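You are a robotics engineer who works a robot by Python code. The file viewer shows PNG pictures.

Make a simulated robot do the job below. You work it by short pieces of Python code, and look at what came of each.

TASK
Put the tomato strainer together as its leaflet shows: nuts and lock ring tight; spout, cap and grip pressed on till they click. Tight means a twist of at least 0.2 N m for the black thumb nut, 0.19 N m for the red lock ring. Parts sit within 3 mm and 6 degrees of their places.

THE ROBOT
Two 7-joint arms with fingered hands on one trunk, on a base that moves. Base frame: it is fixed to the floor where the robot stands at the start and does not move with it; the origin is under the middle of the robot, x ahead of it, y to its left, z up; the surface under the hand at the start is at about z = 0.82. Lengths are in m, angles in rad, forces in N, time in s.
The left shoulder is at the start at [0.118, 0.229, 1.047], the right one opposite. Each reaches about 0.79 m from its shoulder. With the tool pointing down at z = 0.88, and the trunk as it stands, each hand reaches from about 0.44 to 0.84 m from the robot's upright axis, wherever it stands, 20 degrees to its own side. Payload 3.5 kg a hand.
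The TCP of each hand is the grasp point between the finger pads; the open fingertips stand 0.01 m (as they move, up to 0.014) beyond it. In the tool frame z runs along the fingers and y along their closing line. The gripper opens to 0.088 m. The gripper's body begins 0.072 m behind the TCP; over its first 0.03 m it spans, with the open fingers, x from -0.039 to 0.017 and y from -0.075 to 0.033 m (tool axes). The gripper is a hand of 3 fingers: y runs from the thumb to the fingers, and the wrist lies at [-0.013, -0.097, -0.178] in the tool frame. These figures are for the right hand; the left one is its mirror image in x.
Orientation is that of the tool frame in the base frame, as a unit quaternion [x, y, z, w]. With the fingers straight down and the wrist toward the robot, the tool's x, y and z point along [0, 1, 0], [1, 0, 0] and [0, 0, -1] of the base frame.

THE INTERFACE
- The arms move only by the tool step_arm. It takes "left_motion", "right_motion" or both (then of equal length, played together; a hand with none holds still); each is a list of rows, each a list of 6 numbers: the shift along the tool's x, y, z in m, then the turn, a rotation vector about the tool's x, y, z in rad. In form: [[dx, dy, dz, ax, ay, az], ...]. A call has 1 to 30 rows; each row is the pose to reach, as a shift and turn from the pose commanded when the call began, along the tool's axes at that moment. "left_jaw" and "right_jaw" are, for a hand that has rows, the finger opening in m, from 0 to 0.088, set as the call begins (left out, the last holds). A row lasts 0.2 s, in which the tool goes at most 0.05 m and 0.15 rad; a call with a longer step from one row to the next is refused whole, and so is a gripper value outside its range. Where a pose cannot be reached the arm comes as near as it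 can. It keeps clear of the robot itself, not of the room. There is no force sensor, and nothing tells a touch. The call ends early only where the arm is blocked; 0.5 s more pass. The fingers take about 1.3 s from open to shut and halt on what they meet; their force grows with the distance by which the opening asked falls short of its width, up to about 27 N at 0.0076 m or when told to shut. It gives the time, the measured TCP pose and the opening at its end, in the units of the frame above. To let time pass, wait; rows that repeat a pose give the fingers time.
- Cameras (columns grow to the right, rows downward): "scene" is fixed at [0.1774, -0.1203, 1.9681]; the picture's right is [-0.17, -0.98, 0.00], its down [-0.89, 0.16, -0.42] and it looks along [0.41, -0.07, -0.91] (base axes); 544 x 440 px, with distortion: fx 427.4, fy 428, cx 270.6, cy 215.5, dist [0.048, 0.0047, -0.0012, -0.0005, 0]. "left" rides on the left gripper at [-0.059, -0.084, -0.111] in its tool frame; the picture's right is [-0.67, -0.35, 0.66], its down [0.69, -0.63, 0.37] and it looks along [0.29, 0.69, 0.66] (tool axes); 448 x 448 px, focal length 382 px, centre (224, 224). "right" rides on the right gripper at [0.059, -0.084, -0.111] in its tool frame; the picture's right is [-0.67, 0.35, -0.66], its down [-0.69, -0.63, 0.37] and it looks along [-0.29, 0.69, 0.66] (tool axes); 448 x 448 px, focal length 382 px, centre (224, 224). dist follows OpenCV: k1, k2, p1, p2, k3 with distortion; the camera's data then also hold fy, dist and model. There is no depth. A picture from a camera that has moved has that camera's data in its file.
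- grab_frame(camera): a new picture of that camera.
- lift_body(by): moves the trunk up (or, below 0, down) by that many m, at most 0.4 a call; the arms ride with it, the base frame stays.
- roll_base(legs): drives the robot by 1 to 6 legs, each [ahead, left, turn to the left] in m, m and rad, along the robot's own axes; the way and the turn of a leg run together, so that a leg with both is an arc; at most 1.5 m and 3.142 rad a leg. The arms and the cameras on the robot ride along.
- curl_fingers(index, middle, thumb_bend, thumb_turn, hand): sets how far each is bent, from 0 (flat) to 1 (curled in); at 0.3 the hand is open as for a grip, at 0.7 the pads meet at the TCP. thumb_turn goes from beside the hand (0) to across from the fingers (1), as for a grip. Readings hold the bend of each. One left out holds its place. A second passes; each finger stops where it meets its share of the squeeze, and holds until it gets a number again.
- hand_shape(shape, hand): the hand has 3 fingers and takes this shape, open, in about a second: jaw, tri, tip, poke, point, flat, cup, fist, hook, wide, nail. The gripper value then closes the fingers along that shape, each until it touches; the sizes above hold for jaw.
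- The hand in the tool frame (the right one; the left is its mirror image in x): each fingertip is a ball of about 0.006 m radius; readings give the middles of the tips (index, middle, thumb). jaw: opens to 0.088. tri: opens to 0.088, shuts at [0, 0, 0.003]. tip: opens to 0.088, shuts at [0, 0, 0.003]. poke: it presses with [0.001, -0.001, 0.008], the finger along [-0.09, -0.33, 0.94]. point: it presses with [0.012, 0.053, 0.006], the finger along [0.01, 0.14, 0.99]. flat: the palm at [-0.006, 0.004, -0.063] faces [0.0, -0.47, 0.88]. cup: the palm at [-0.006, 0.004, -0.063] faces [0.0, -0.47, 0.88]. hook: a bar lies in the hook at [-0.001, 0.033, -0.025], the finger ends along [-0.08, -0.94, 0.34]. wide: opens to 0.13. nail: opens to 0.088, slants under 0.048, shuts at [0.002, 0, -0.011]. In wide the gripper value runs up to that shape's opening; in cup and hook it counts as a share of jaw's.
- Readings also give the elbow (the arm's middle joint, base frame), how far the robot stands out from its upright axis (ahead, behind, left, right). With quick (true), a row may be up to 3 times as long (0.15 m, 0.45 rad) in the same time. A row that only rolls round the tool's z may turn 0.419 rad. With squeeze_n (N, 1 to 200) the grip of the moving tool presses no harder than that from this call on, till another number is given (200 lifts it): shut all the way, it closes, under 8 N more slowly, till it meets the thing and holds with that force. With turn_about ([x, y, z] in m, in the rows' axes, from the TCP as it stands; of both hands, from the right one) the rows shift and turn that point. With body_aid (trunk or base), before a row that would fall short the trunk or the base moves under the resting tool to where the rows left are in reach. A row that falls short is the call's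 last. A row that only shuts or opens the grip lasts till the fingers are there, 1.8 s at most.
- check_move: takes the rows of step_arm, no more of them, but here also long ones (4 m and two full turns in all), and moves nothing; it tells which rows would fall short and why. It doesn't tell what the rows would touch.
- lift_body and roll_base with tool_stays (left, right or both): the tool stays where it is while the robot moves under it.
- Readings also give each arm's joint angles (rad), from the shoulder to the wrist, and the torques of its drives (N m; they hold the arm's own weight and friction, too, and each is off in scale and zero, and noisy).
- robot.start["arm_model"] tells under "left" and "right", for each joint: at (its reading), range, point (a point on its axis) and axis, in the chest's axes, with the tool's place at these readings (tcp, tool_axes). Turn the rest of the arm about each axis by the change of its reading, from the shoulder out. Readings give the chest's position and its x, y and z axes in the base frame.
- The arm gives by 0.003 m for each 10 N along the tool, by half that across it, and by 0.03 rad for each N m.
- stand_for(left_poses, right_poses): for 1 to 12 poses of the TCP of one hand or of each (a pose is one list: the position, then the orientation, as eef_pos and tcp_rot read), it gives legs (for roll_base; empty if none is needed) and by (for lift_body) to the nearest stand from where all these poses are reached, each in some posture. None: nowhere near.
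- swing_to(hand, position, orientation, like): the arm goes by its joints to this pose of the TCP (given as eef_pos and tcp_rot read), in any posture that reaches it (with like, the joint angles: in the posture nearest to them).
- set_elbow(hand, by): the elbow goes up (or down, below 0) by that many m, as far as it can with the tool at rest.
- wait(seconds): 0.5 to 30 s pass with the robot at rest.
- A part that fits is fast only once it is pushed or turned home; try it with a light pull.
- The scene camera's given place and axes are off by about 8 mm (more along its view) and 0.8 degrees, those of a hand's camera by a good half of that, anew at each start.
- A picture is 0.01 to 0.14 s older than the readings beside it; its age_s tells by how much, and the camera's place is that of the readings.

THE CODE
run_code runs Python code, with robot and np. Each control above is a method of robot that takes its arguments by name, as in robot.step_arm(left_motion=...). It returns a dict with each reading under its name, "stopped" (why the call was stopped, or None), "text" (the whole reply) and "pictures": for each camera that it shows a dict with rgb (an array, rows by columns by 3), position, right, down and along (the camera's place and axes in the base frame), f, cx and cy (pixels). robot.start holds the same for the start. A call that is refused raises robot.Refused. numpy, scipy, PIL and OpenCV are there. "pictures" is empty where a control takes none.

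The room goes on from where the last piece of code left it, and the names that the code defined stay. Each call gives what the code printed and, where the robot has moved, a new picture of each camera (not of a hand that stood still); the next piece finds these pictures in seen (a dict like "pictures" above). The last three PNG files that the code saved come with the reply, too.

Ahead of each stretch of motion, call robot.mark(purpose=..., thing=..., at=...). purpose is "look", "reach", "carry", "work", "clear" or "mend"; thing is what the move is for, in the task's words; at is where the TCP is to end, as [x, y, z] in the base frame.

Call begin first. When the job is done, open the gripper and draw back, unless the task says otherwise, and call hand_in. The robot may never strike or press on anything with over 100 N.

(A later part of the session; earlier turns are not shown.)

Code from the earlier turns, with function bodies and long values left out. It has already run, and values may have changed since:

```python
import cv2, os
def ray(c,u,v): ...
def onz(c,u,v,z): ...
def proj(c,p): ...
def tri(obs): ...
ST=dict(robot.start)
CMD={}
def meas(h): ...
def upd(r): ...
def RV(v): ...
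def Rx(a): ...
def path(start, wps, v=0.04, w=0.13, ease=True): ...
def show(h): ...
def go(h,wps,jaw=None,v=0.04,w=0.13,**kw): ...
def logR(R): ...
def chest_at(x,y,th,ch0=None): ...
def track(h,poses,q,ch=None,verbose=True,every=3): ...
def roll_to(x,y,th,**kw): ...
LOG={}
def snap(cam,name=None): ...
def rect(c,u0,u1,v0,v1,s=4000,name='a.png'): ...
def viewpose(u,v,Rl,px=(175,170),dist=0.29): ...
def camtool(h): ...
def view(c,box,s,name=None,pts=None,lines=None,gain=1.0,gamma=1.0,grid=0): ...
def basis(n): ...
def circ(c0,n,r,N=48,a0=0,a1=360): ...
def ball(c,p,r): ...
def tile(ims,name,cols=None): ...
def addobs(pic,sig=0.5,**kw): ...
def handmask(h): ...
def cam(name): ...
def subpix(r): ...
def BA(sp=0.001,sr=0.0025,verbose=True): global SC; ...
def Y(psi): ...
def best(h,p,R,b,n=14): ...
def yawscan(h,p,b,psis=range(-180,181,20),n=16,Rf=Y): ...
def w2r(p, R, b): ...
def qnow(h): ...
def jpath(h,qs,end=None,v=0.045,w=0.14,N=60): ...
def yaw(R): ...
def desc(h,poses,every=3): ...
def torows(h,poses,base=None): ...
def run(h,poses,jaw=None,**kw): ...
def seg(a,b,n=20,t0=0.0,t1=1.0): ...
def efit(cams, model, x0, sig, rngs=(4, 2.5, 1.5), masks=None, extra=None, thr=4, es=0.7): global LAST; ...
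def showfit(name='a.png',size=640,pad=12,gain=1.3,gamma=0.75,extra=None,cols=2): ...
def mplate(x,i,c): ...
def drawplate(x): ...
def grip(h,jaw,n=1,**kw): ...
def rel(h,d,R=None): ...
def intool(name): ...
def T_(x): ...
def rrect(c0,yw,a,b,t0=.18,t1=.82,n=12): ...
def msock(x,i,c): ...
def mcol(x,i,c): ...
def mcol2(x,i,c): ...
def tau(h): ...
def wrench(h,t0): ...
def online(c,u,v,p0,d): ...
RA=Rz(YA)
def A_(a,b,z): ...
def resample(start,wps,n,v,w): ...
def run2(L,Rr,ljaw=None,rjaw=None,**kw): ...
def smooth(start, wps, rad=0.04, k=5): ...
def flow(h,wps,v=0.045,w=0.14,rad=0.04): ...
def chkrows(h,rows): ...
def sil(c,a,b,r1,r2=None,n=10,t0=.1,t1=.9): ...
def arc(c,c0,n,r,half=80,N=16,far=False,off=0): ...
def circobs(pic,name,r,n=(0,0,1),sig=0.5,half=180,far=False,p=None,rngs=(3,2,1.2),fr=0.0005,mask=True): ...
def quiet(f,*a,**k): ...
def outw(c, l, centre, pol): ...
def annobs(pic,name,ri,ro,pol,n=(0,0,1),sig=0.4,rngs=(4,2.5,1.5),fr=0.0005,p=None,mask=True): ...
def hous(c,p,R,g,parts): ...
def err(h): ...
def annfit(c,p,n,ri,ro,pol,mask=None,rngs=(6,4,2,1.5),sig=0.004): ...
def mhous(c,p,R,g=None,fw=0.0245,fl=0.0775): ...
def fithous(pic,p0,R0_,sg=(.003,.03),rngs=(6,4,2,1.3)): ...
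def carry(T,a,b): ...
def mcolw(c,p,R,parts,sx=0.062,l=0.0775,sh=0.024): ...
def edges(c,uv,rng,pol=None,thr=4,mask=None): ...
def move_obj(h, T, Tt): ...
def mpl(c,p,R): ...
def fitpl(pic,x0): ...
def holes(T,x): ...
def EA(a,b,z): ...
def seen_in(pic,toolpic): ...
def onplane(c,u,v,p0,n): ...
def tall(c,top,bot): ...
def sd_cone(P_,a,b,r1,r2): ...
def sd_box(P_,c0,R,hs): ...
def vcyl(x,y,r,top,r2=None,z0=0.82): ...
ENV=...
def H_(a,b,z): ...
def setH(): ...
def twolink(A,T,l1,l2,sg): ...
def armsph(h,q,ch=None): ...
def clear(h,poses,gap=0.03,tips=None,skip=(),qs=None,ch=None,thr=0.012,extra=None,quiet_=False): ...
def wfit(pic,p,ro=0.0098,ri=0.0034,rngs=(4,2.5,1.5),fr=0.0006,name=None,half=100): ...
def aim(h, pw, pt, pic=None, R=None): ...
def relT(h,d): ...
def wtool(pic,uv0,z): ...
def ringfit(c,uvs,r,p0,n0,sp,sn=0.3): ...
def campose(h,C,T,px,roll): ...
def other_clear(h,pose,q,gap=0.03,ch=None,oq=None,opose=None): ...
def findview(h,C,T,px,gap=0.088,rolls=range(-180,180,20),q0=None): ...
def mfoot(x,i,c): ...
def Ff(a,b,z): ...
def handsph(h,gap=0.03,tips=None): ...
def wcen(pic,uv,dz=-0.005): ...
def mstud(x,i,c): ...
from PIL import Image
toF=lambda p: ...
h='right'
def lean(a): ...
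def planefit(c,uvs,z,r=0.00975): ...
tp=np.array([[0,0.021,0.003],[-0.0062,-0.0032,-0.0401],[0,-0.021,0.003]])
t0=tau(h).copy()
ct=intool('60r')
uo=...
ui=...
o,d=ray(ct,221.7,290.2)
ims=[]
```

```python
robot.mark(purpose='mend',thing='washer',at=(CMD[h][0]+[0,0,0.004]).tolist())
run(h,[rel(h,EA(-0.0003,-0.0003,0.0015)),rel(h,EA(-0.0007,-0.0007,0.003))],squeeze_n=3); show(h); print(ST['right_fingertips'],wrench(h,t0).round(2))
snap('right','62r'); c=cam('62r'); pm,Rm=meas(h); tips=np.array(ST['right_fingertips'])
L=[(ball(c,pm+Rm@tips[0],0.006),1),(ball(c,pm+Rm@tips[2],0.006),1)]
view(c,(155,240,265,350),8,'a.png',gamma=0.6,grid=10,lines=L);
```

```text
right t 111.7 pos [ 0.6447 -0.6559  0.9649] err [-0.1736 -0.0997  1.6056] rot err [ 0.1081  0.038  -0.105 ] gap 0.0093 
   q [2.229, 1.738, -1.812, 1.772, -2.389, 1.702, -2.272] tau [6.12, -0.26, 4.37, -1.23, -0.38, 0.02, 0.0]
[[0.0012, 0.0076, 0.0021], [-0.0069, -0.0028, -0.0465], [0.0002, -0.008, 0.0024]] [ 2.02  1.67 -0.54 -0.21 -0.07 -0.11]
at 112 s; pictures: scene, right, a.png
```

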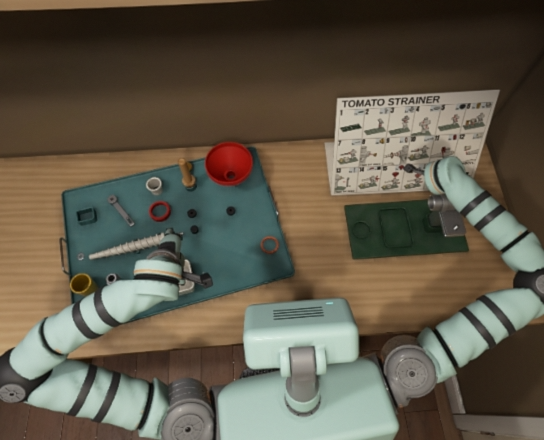

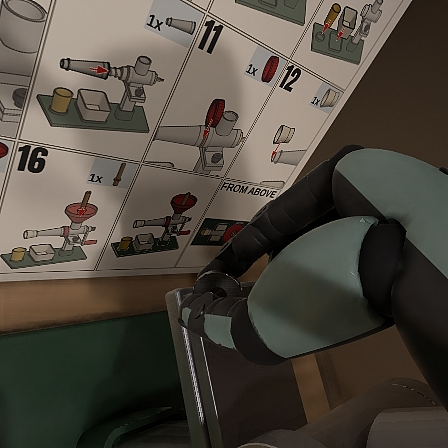

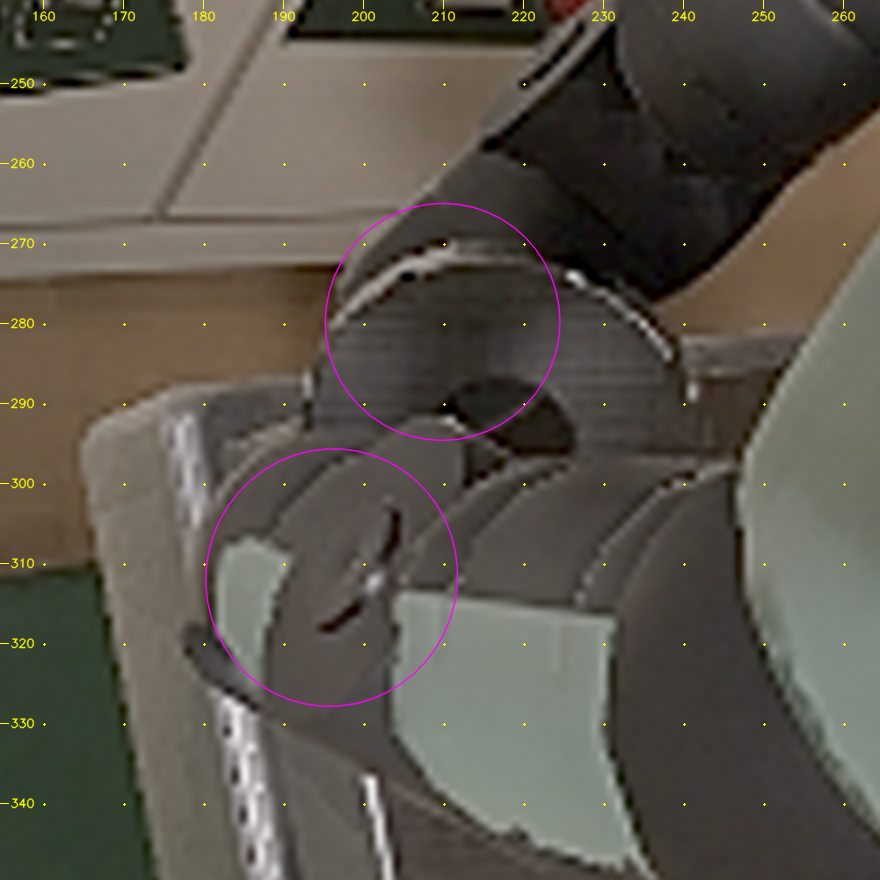

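```python
ct=intool('62r')
uo=[(193.8,292),(194.3,286),(197,280.5),(201,276.3),(206,273.5),(212,272.3),(219,272.3),(226,274.3),(232,278),(237,283),(241,289)]
ui=[(210,289.5),(213,287),(218,286.7),(222,288.3),(225.3,292),(226.5,295.5)]
cc,nn=ringfit(ct,uo+ui,[0.00975]*len(uo)+[0.0034]*len(ui),np.array([-0.002,0,-0.002]),np.array((0.1,-0.85,-0.5)),0.003,0.5)
run(h,[rel(h,EA(-0.0003,-0.0003,0.0015)),rel(h,EA(-0.001,-0.001,0.003))]); show(h); print(ST['right_fingertips'],wrench(h,t0).round(2))
snap('right','63r'); c=cam('63r'); pm,Rm=meas(h); tips=np.array(ST['right_fingertips'])
L=[(ball(c,pm+Rm@tips[0],0.006),1),(ball(c,pm+Rm@tips[2],0.006),1)]
view(c,(155,240,265,350),8,'a.png',gamma=0.6,grid=10,lines=L);
```

```text
centre [-0.0021  0.0009 -0.0031] n [ 0.157 -0.934 -0.321] res [-0.1 -0.  -0.4 -0.2  0.1 -0.4  0.3  0.4 -0.2 -0.5  0.6  0.7  0.7 -0.2 -0.4 -0.4  0.8 -0.   0.3 -0.4 -0.1 -0.4]
right t 112.6 pos [ 0.6428 -0.6576  0.967 ] err [-0.9707 -0.9145  0.7056] rot err [ 0.1461 -0.0701 -0.2132] gap 0.0069 
   q [2.234, 1.744, -1.808, 1.77, -2.391, 1.712, -2.285] tau [6.13, -2.2, 4.72, -1.14, -0.39, -0.36, 0.11]
[[0.0006, 0.0066, 0.0026], [-0.0071, -0.0032, -0.0444], [-0.0001, -0.0072, 0.0018]] [-2.92 -0.16  0.3  -0.05 -0.41  0.12]
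at 113 s; pictures: scene, right, a.png
```

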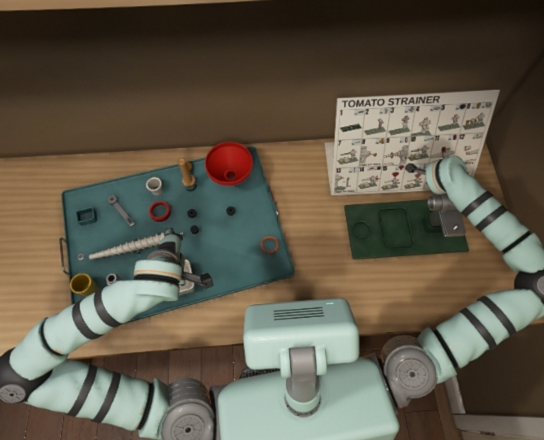

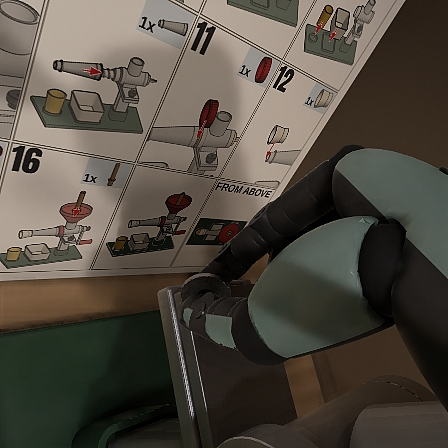

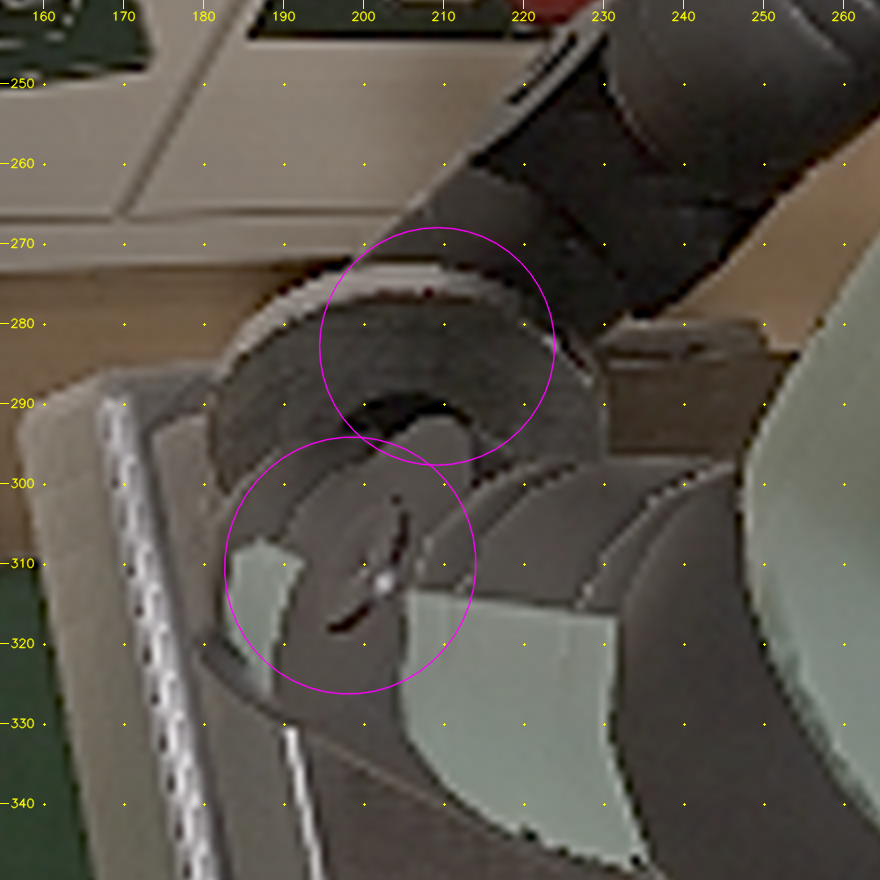

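```python
ims=[]
for k in ['35r','36r','37r','38r']:
    im=view(LOG[k],(175,250,245,320),8,gamma=0.55,grid=10); im=np.ascontiguousarray(im); cv2.putText(im,k,(45,50),0,0.7,(255,255,0),2); ims.append(im)
Image.fromarray(np.vstack([np.hstack(ims[i:i+2]) for i in (0,2)])).save('a.png')
ims=[]
for k in ['34r','42r','48r','50r']:
    im=view(LOG[k],(195,225,255,285),9,gamma=0.5,grid=10); im=np.ascontiguousarray(im); cv2.putText(im,k,(45,50),0,0.7,(255,255,0),2); ims.append(im)
Image.fromarray(np.vstack([np.hstack(ims[i:i+2]) for i in (0,2)])).save('b.png')
```

```text
at 113 s; pictures: a.png, b.png
```

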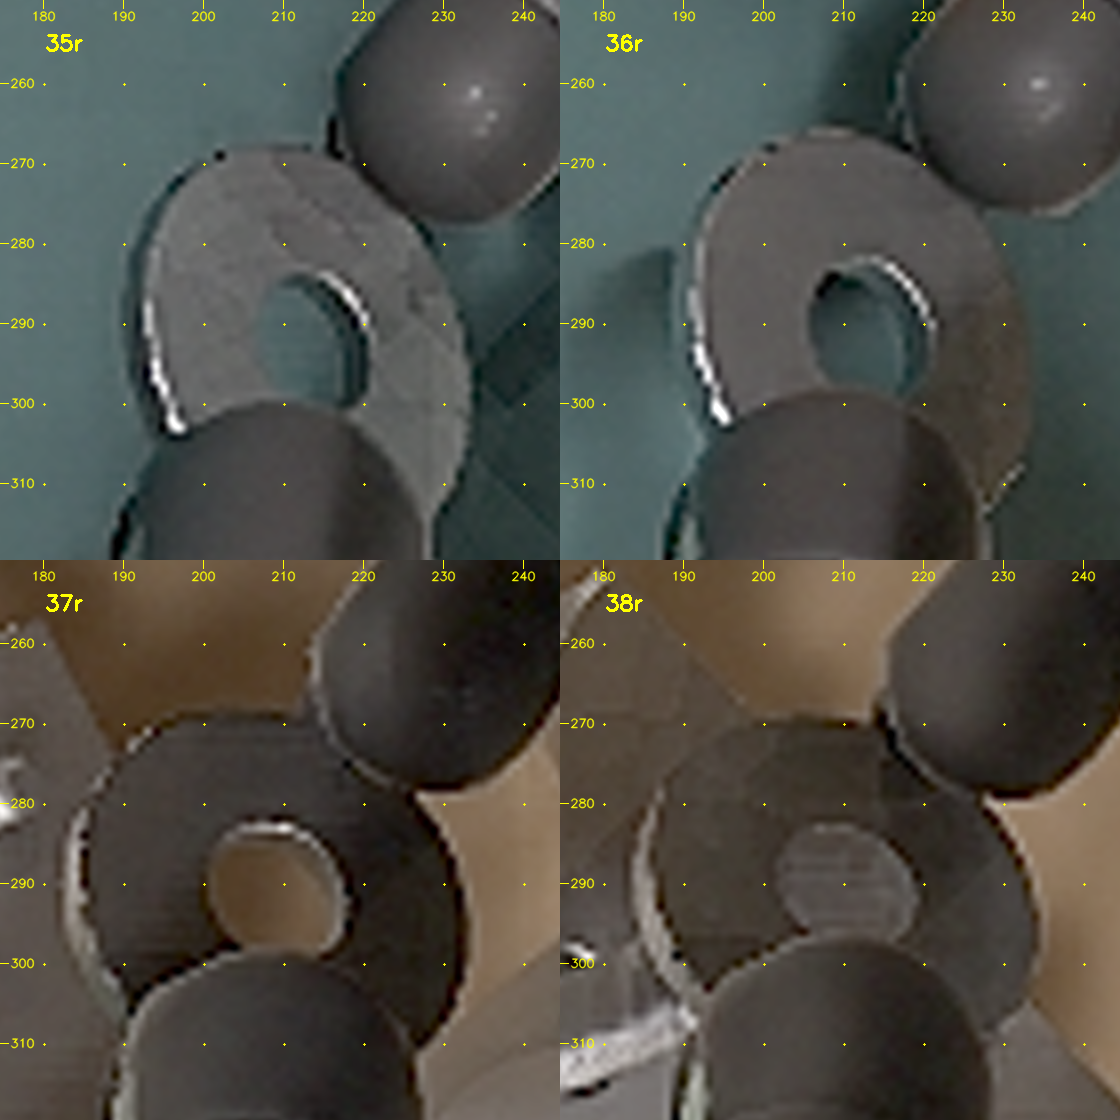

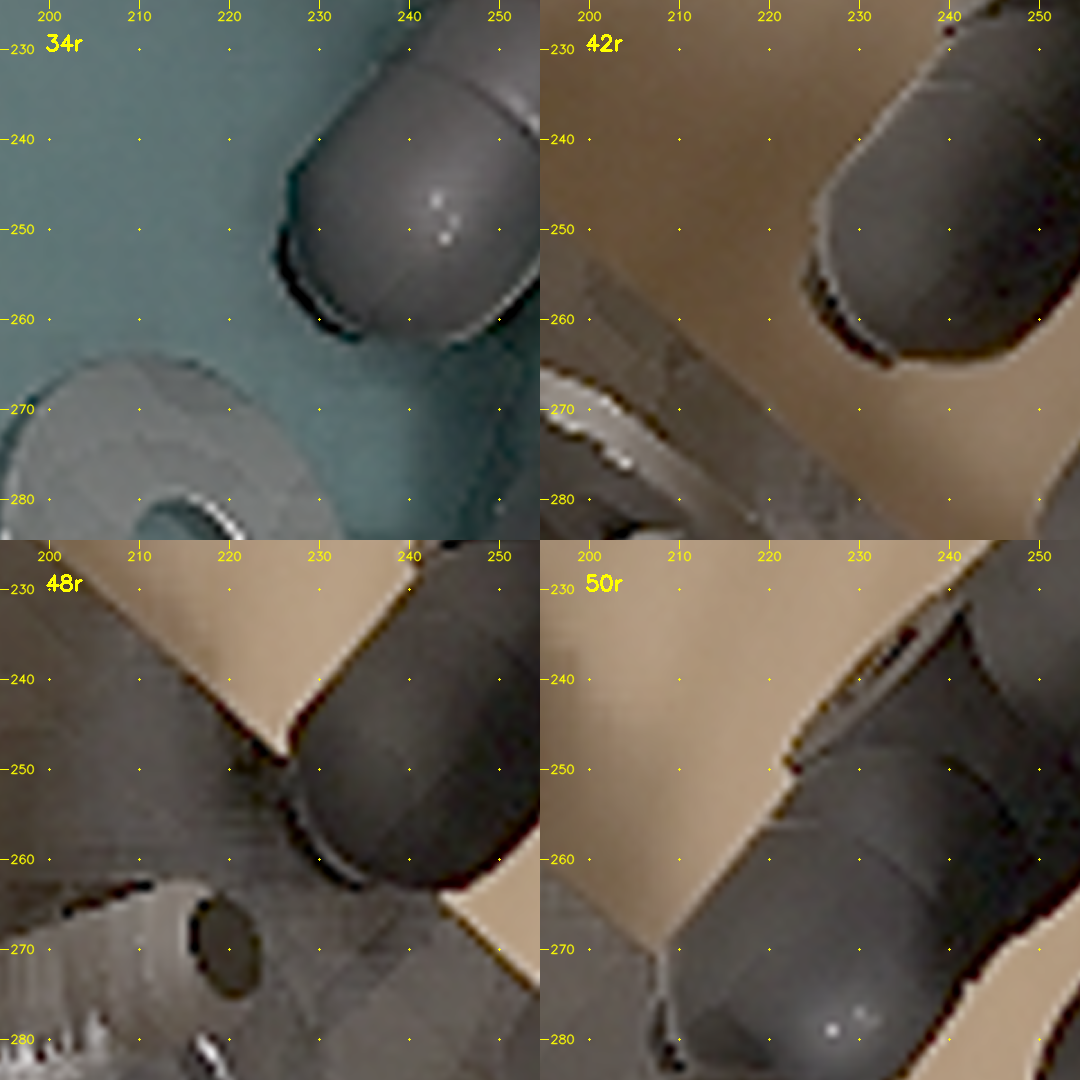

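```python
cs=cam('52s')
for uv in [(760,420),(815,415),(823,492),(768,497),(722,460)]:
    print(toF(onz(cs,uv[0]/2-0.25,uv[1]/2-0.25,0.834)).round(1))
print(ENV['base'])
view(cs,(335,190,475,270),7,'a.png',gamma=0.55,grid=10)
spot=Ff(25,118,0); spot[2]=0.830
for psi in [-60,-75,-85,-96]:
    R=Y(psi)
    wps=[(CMD[h][0]+[0,0,0.012],CMD[h][1]),(Ff(60,110,20),R),(spot+[0,0,0.05],R),(spot+[0,0,-0.005],R)]
    P=flow(h,wps,v=0.04,rad=0.03); print(psi,len(P)); clear(h,P,gap=0.03,tips=tp,thr=0.025,skip=('base','table')); chkrows(h,P)
    qs=track(h,P,qnow(h),verbose=True,every=20)
```

```text
[  57.8  142.3 -123. ]
[  59.5   60.7 -123. ]
[ -60.3   74.4 -123. ]
[ -61.9  152.8 -123. ]
[  -1.   208.1 -123. ]
('b', array([ 0.5811, -0.5909,  0.82  ]), array([[ 0.9941,  0.1089,  0.    ],
       [-0.1089,  0.9941, -0.    ],
       [-0.    ,  0.    ,  1.    ]]), (0.085, 0.165, 0.01))
-60 8
clear: [(11.7, 'plate', 0, 'indextip'), (19.1, 'collar', 0, 'thumbtip'), (20.3, 'barrel', 0, 'thumbtip')]
right 8 rows: every row is in reach
0 [ 0.6438 -0.6453  0.9772] [ 2.23  1.71 -1.76  1.78 -2.42  1.79 -2.28] err 0.0000 elbow [ 0.31 -0.68  1.14]
7 [ 0.6102 -0.5539  0.825 ] [ 1.98  1.52 -1.86  2.09 -2.59  1.76 -1.58] err 0.0000 elbow [ 0.36 -0.66  1.12]
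-75 8
clear: [(11.5, 'plate', 0, 'indextip'), (19.5, 'barrel', 4, 'middle'), (19.7, 'collar', 0, 'thumbtip')]
right 8 rows: every row is in reach
0 [ 0.6438 -0.646   0.9771] [ 2.23  1.7  -1.77  1.77 -2.43  1.82 -2.27] err 0.0000 elbow [ 0.31 -0.68  1.14]
7 [ 0.6102 -0.5539  0.825 ] [ 2.05  1.42 -1.94  2.   -2.5   1.88 -1.42] err 0.0000 elbow [ 0.39 -0.64  1.12]
-85 9
clear: [(11.4, 'plate', 0, 'indextip'), (17.6, 'barrel', 5, 'middle'), (19.0, 'collar', 0, 'thumbtip'), (24.4, 'inlet', 0, 'palm')]
right 9 rows: every row is in reach
0 [ 0.6438 -0.6486  0.9769] [ 2.23  1.71 -1.77  1.77 -2.43  1.81 -2.27] err 0.0000 elbow [ 0.31 -0.68  1.14]
8 [ 0.6102 -0.5539  0.825 ] [ 2.08  1.36 -1.98  1.92 -2.43  1.94 -1.33] err 0.0000 elbow [ 0.4  -0.63  1.13]
-96 11
clear: [(10.9, 'plate', 0, 'indextip'), (17.9, 'barrel', 7, 'middle'), (18.1, 'collar', 0, 'thumbtip'), (23.1, 'inlet', 0, 'palm')]
right 11 rows: every row is in reach
0 [ 0.6438 -0.6512  0.9763] [ 2.23  1.71 -1.77  1.77 -2.43  1.8  -2.28] err 0.0000 elbow [ 0.31 -0.68  1.14]
10 [ 0.6102 -0.5539  0.825 ] [ 2.1   1.3  -2.01  1.84 -2.34  1.99 -1.23] err 0.0000 elbow [ 0.41 -0.62  1.13]
at 113 s; pictures: scene, a.png
```

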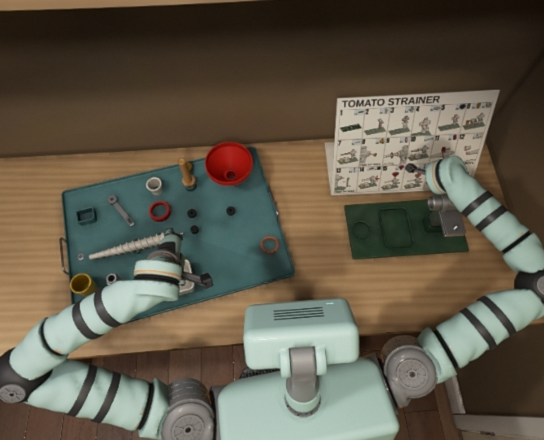

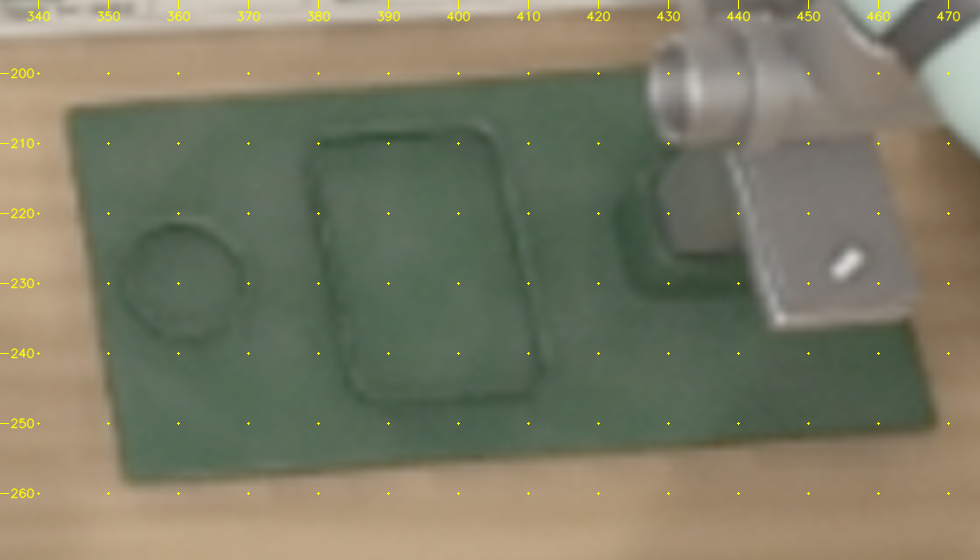

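```python
R=Y(-88)
spot=Ff(20,112,0); spot[2]=0.830
wps=[(CMD[h][0]+[0,0,0.012],CMD[h][1]),(Ff(55,105,15),Y(-75)),(spot+[0,0,0.07],R),(spot+[0,0,0.035],R)]
P=flow(h,wps,v=0.03,rad=0.03); print(len(P)); clear(h,P,gap=0.005,tips=np.array(ST['right_fingertips']),thr=0.025,skip=('base','table'))
robot.mark(purpose='mend',thing='washer',at=P[-1][0].tolist())
run(h,P); show(h); print(ST['right_fingertips'])
snap('right','64r'); snap('scene','64s')
Image.fromarray(view(LOG['64r'],(0,0,448,448),2,gamma=0.6,grid=40)).save('a.png')
```

```text
8
clear: [(10.6, 'plate', 0, 'indextip'), (11.6, 'barrel', 5, 'middle'), (20.6, 'collar', 0, 'thumb'), (23.6, 'inlet', 0, 'palm')]
right t 114.7 pos [ 0.6037 -0.5601  0.8668] err [-0.8742 -0.757   1.8   ] rot err [0.     0.     0.0624] gap 0.0 
   q [2.051, 1.452, -1.812, 1.944, -2.531, 2.166, -1.496] tau [8.23, 1.39, 4.59, -1.04, -0.34, 0.0, -0.01]
[[0.0012, 0.0042, 0.0043], [-0.0071, -0.0032, -0.0444], [-0.0002, -0.0042, 0.0031]]
at 115 s; pictures: scene, right, a.png
```

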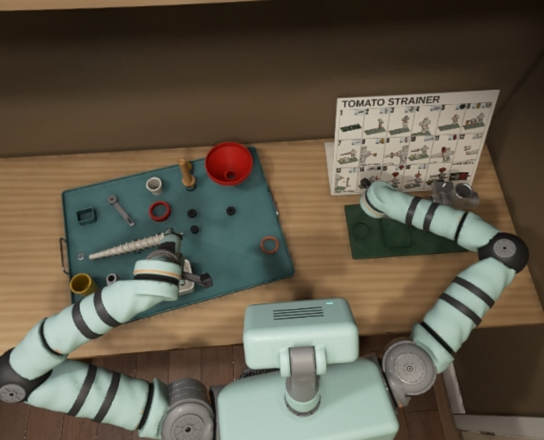

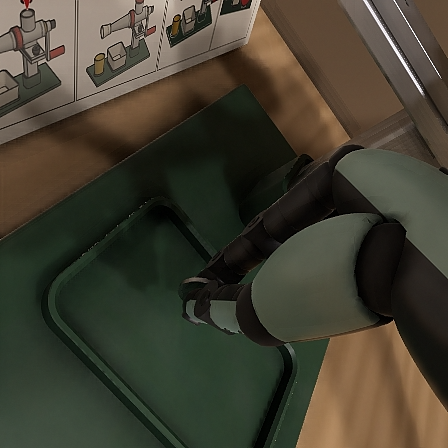

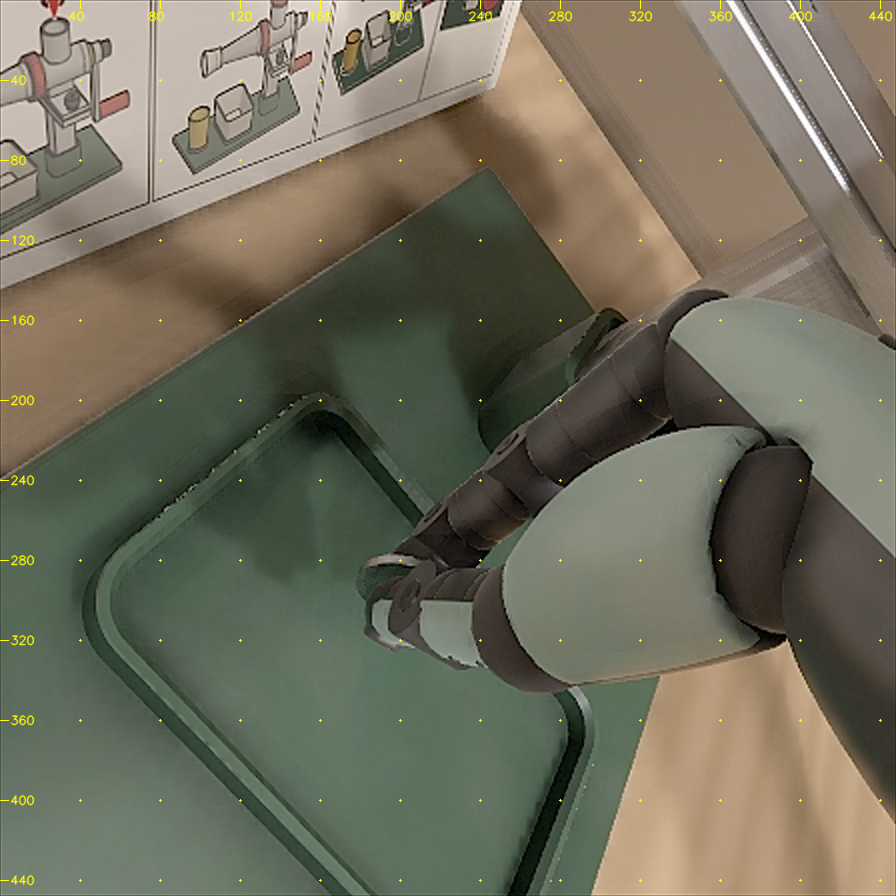

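```python
G={'64r':(243.5,83.5),'52r':(94.5,246.5),'53r':(80,156),'54r':(89,153),'55r':(146,202),'57r':(146,210)}
ims=[]
for k,(u,v) in G.items():
    im=view(LOG[k],(u-15,v-12,u+15,v+18),11,gamma=0.55,grid=5); ims.append(im[:325,:325])
Image.fromarray(np.vstack([np.hstack(ims[:3]),np.hstack(ims[3:])])).save('a.png')
```

```text
at 115 s; pictures: a.png
```

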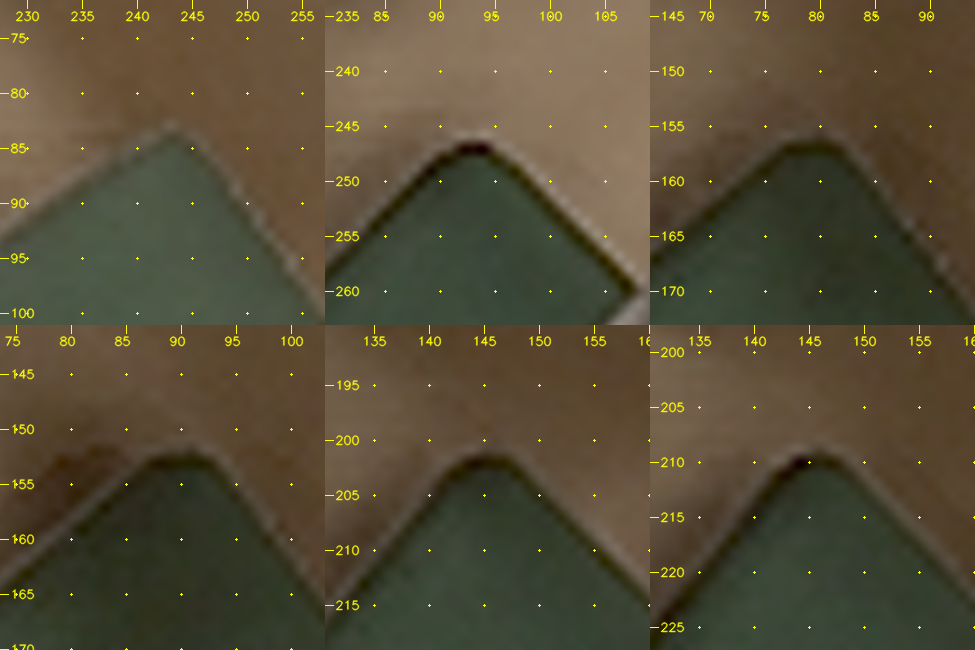

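```python
G={'64r':(243.7,82),'52r':(93.5,244),'53r':(80.5,154),'54r':(90.8,149.3),'55r':(145.3,198.3),'57r':(145.7,206)}
p,r=tri([(cam(k),*uv) for k,uv in G.items()]); print(p,toF(p),np.round(r,4))
c=cam('64r')
for z in [0.828,0.830,0.832]:
    print(z,[toF(onz(c,u,v,z)).round(1)[:2] for u,v in [(0,239),(120,162),(243.7,82),(296,157),(328,340),(296,447)]])
    print('   ',[toF(onz(cs,u,v,z)).round(1)[:2] for u,v in [(344,205.7),(400,201.3),(352.3,258.8),(468.3,250.5)]])
```

```text
[ 0.6479 -0.762   0.8304] [  85.1459  -84.7817 -126.6021] [0.0005 0.0004 0.0007 0.0004 0.0006 0.0009]
0.828 [array([ 85.1, 138.4]), array([85. , 67.8]), array([ 84.9, -89.6]), array([ 10.4, -87. ]), array([-86.2,  27. ]), array([-87.7, 101.3])]
    [array([ 81.9, 243.7]), array([83.3, 75.7]), array([-84.4, 244.6]), array([-84.2, -83. ])]
0.83 [array([ 84.9, 139.2]), array([84.7, 69.5]), array([ 84.7, -85.8]), array([ 11.1, -83.1]), array([-84.2,  29.3]), array([-85.7, 102.6])]
    [array([ 81. , 244.1]), array([82.4, 76.5]), array([-85. , 245.1]), array([-84.8, -82. ])]
0.832 [array([ 84.6, 140.1]), array([84.4, 71.3]), array([ 84.4, -81.9]), array([ 11.8, -79.3]), array([-82.2,  31.6]), array([-83.7, 104. ])]
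    [array([ 80.1, 244.6]), array([81.4, 77.2]), array([-85.6, 245.5]), array([-85.5, -81. ])]
at 115 s; pictures: none, as the robot has not moved
```

```python
Rl=RV(-RA[:,0]*np.radians(12))@Y(-88)
tg=Ff(20,104,0); tg[2]=0.830+0.0102
p=tg-Rl@np.array([0.0005,0,0.0035])-np.array([0,0,0.001])
robot.mark(purpose='mend',thing='washer',at=p.tolist())
go(h,[(p+[0,0,0.006],Rl),(p,Rl)],v=0.012,w=0.1)
run(h,[CMD[h],CMD[h],rel(h,[0,0,0.002]),rel(h,[0,0,0.005]),rel(h,EA(0,0.003,0.012),RV(-RA[:,0]*np.radians(6))@Y(-88)),rel(h,EA(0,0.006,0.018),Y(-88))],0.042); show(h)
snap('right','65r')
Image.fromarray(view(LOG['65r'],(60,180,300,420),4,gamma=0.6,grid=20)).save('a.png')
```

```text
right t 115.8 pos [ 0.6029 -0.5671  0.8451] err [-0.383  -0.512   2.4616] rot err [-0.0436  0.2019 -0.061 ] gap 0.0 
   q [2.096, 1.311, -2.002, 1.932, -2.651, 2.241, -1.429] tau [8.44, 1.36, 4.15, -0.72, -0.26, -0.19, -0.02]
right t 118.5 pos [ 0.6041 -0.5615  0.8624] err [ 0.1638 -0.8763  1.7616] rot err [-0.2271 -0.1186  0.177 ] gap 0.0431 
   q [2.077, 1.447, -1.864, 1.946, -2.501, 2.117, -1.457] tau [8.07, 1.21, 4.0, -0.44, -0.41, 0.04, 0.08]
at 119 s; pictures: scene, right, a.png
```

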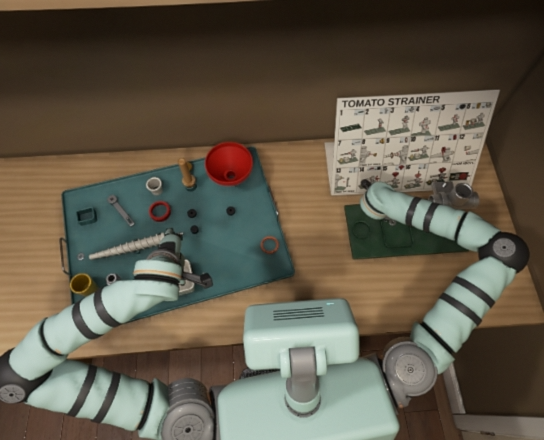

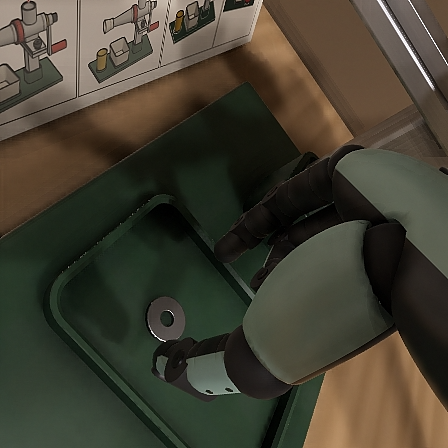

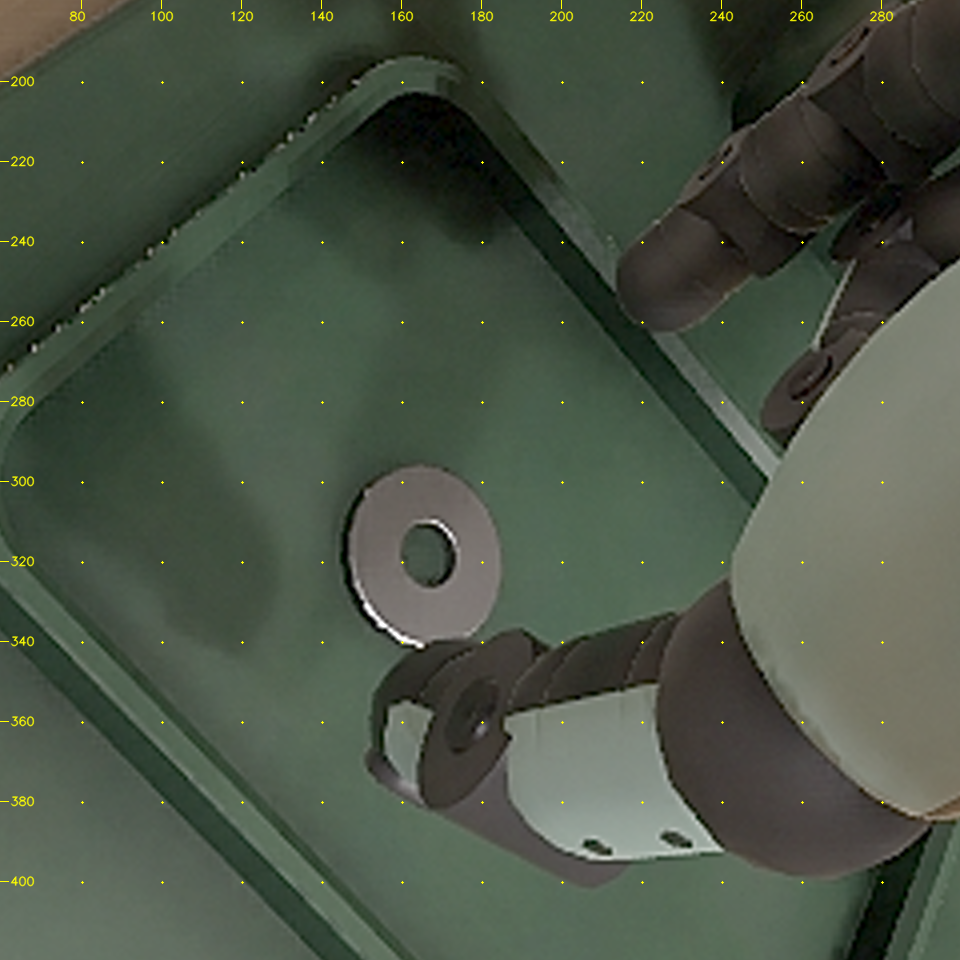

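```python
c=cam('65r'); FL=0.830
wv=quiet(wfit,'65r',onz(c,166.3,318.3,FL+0.002)); wv=onz(c,*proj(c,wv),FL+0.002); print(toF(wv), proj(c,wv))
robot.mark(purpose='reach',thing='washer',at=(wv+[0,0,-0.003]).tolist())
upd(robot.hand_shape(shape='nail',hand='right'))
Rn=Y(-88)@Rx(-2); wt=np.array([0.0021,-0.0015,-0.0063])
p,R=aim(h,wv+[0,0,0.004],wt,R=Rn)
P=path(CMD[h],[(p+[0,0,0.012],R),(p,R)],v=0.009); print(len(P))
run(h,P,0.028); show(h); print(ST['right_fingertips'])
snap('right','66r'); c=cam('66r'); pm,Rm=meas(h)
q=quiet(wfit,'66r',wv); print('by size',toF(q)); q=onz(c,*proj(c,q),FL+0.002); print(toF(q),'tool',Rm.T@(q-pm)*1e3)
view(c,(160,230,280,350),7,'a.png',gamma=0.6,grid=10,lines=[proj(c,circ(q,[0,0,1],0.00975))]);
```

```text
[  17.0592  111.3029 -125.    ] [167.2343 317.937 ]
5
right t 121.2 pos [ 0.5972 -0.5614  0.8311] err [-1.2901  0.4494  3.0057] rot err [ 0.399  -0.1842  0.1804] gap 0.0297 
   q [2.0, 1.422, -1.871, 1.967, -2.534, 2.072, -1.365] tau [6.3, 1.4, 3.1, 0.21, 0.63, -0.1, -0.13]
[[0.0018, 0.0192, -0.0108], [-0.007, -0.0036, -0.0396], [0.0012, -0.0212, -0.0126]]
by size [  15.8255  111.6049 -124.8009]
[  15.7501  111.4379 -125.    ] tool [ 3.1638 -1.8163 -0.9404]
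at 121 s; pictures: scene, right, a.png
```

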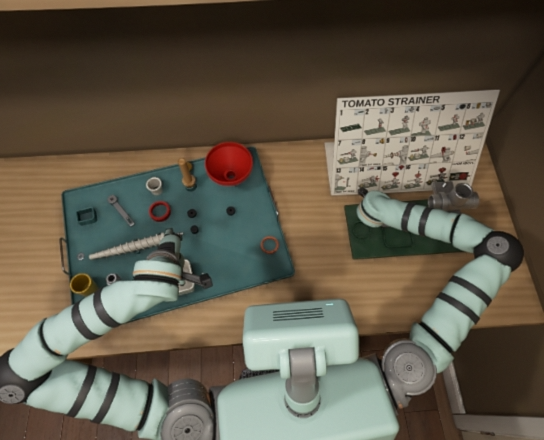

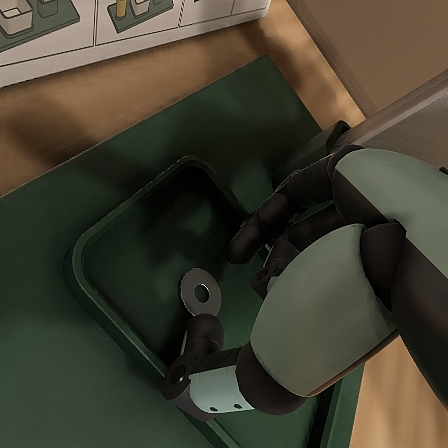

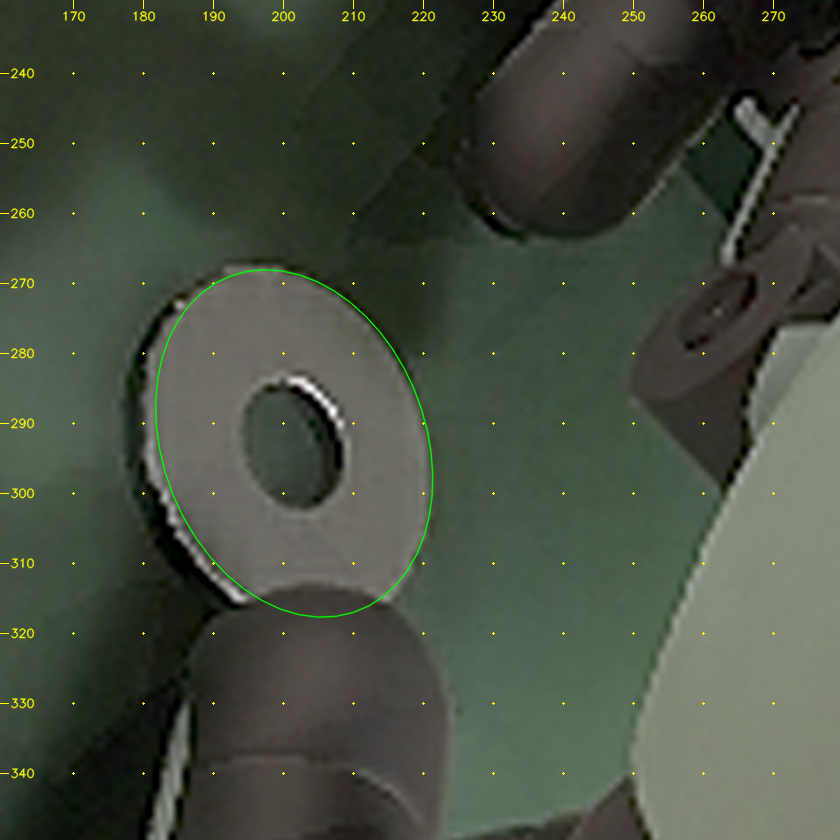

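```python
ct=intool('66r')
view(c,(130,300,270,440),7,'a.png',gamma=0.55,grid=10)
view(cam('64r'),(30,270,150,390),8,'b.png',gamma=0.6,grid=10)
for uv in [(178,375),(165,392),(170,402),(190,415)]:
    print(uv,[(onplane(ct,*uv,np.array([x,0,0]),np.array([1,0,0]))*1e3).round(1) for x in (0.002,0.008)])
```

```text
(178, 375) [array([  2. , -37.2,  -9.5]), array([  8. , -42.1, -20.6])]
(165, 392) [array([  2. , -42.5,  -6.7]), array([  8. , -46.9, -18. ])]
(170, 402) [array([  2. , -46. , -12.1]), array([  8. , -50. , -22.9])]
(190, 415) [array([  2. , -50.2, -24.6]), array([  8. , -53.8, -34. ])]
at 121 s; pictures: a.png, b.png
```

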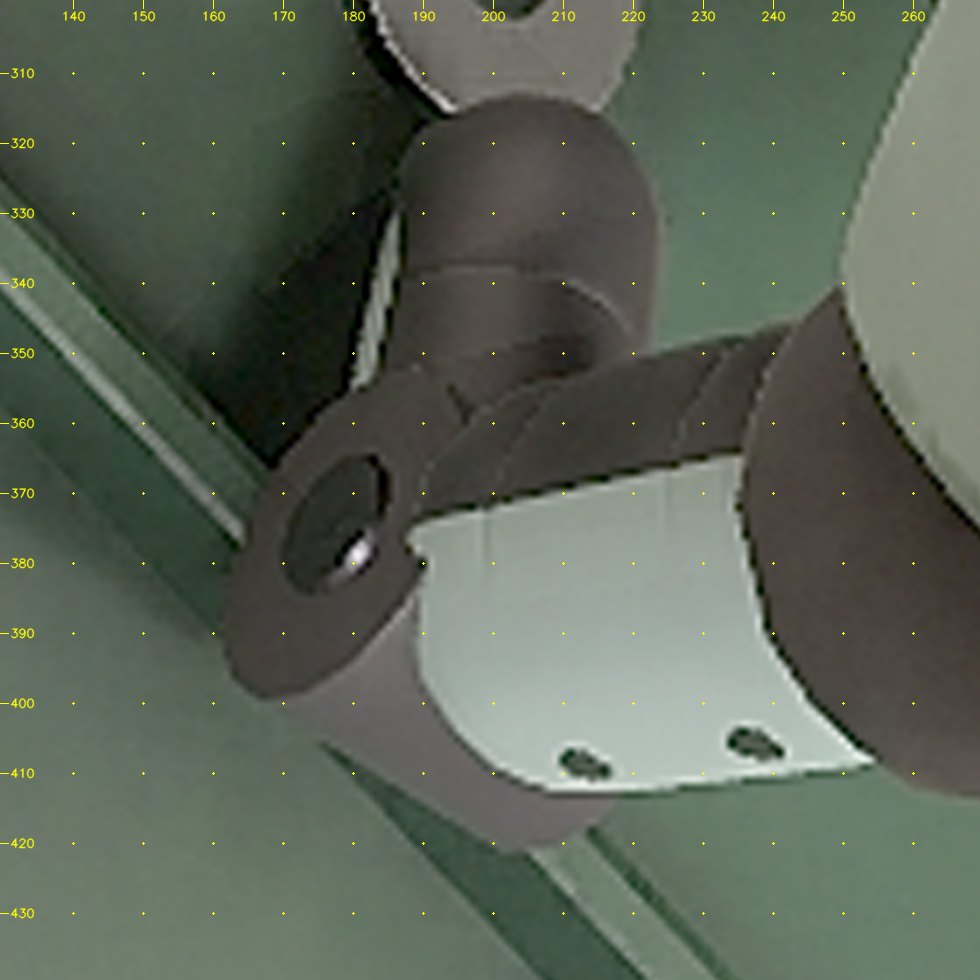

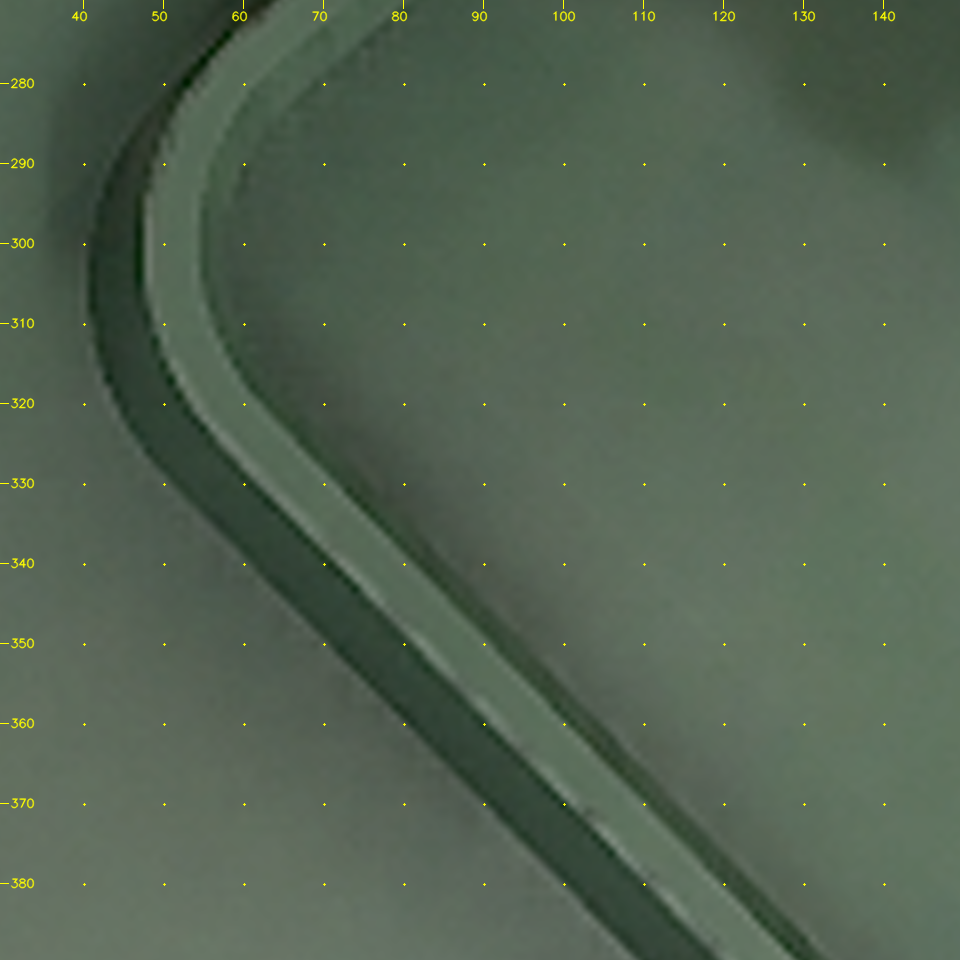

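```python
c4=cam('64r')
b=onz(c4,89.5,370,FL); t=onplane(c4,99,370,b,RA[:,1]); ti_=onz(c4,110,370,t[2]); print(toF(b),toF(t),toF(ti_))
b=onz(c,140,373,FL); t=onplane(c,140,351,b,RA[:,1]); print(toF(b),toF(t),toF(onz(c,140,338,t[2])))
print('thumb joint',toF(pm+Rm@np.array([0.001,-0.042,-0.0206])),'tips',toF(pm+Rm@np.array(ST['right_fingertips'][0])),toF(pm+Rm@np.array(ST['right_fingertips'][2])))
print(wrench(h,np.array([8.07,1.21,4.0,-0.44,-0.41,0.04,0.08])).round(2))
tp=np.array(ST['right_fingertips'])
clear(h,[meas(h)],gap=0.03,tips=tp,qs=[qnow(h)],thr=0.05)
snap('scene','66s'); view(LOG['66s'],(330,140,500,270),6,'a.png',gamma=0.7)
Image.fromarray(view(LOG['66r'],(0,0,448,448),2,gamma=0.55,grid=40)).save('b.png')
```

```text
[  26.2343  148.9345 -127.    ] [  25.1829  148.9345 -120.3848] [  21.8825  146.0951 -120.3848]
[  16.2866  150.0663 -127.    ] [  23.7934  150.0663 -117.5404] [  26.2688  147.2838 -117.5404]
thumb joint [   7.5768  151.3909 -106.4833] tips [  17.4044   90.7252 -114.5593] [  10.881   130.6347 -113.8958]
[ 0.81  0.23  4.35 -0.86 -0.15 -0.1 ]
clear: [(6.2, 'base', 0, 'indextip'), (14.2, 'table', 0, 'indextip'), (30.2, 'socket', 0, 'index'), (38.9, 'post', 0, 'index')]
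at 121 s; pictures: a.png, b.png
```

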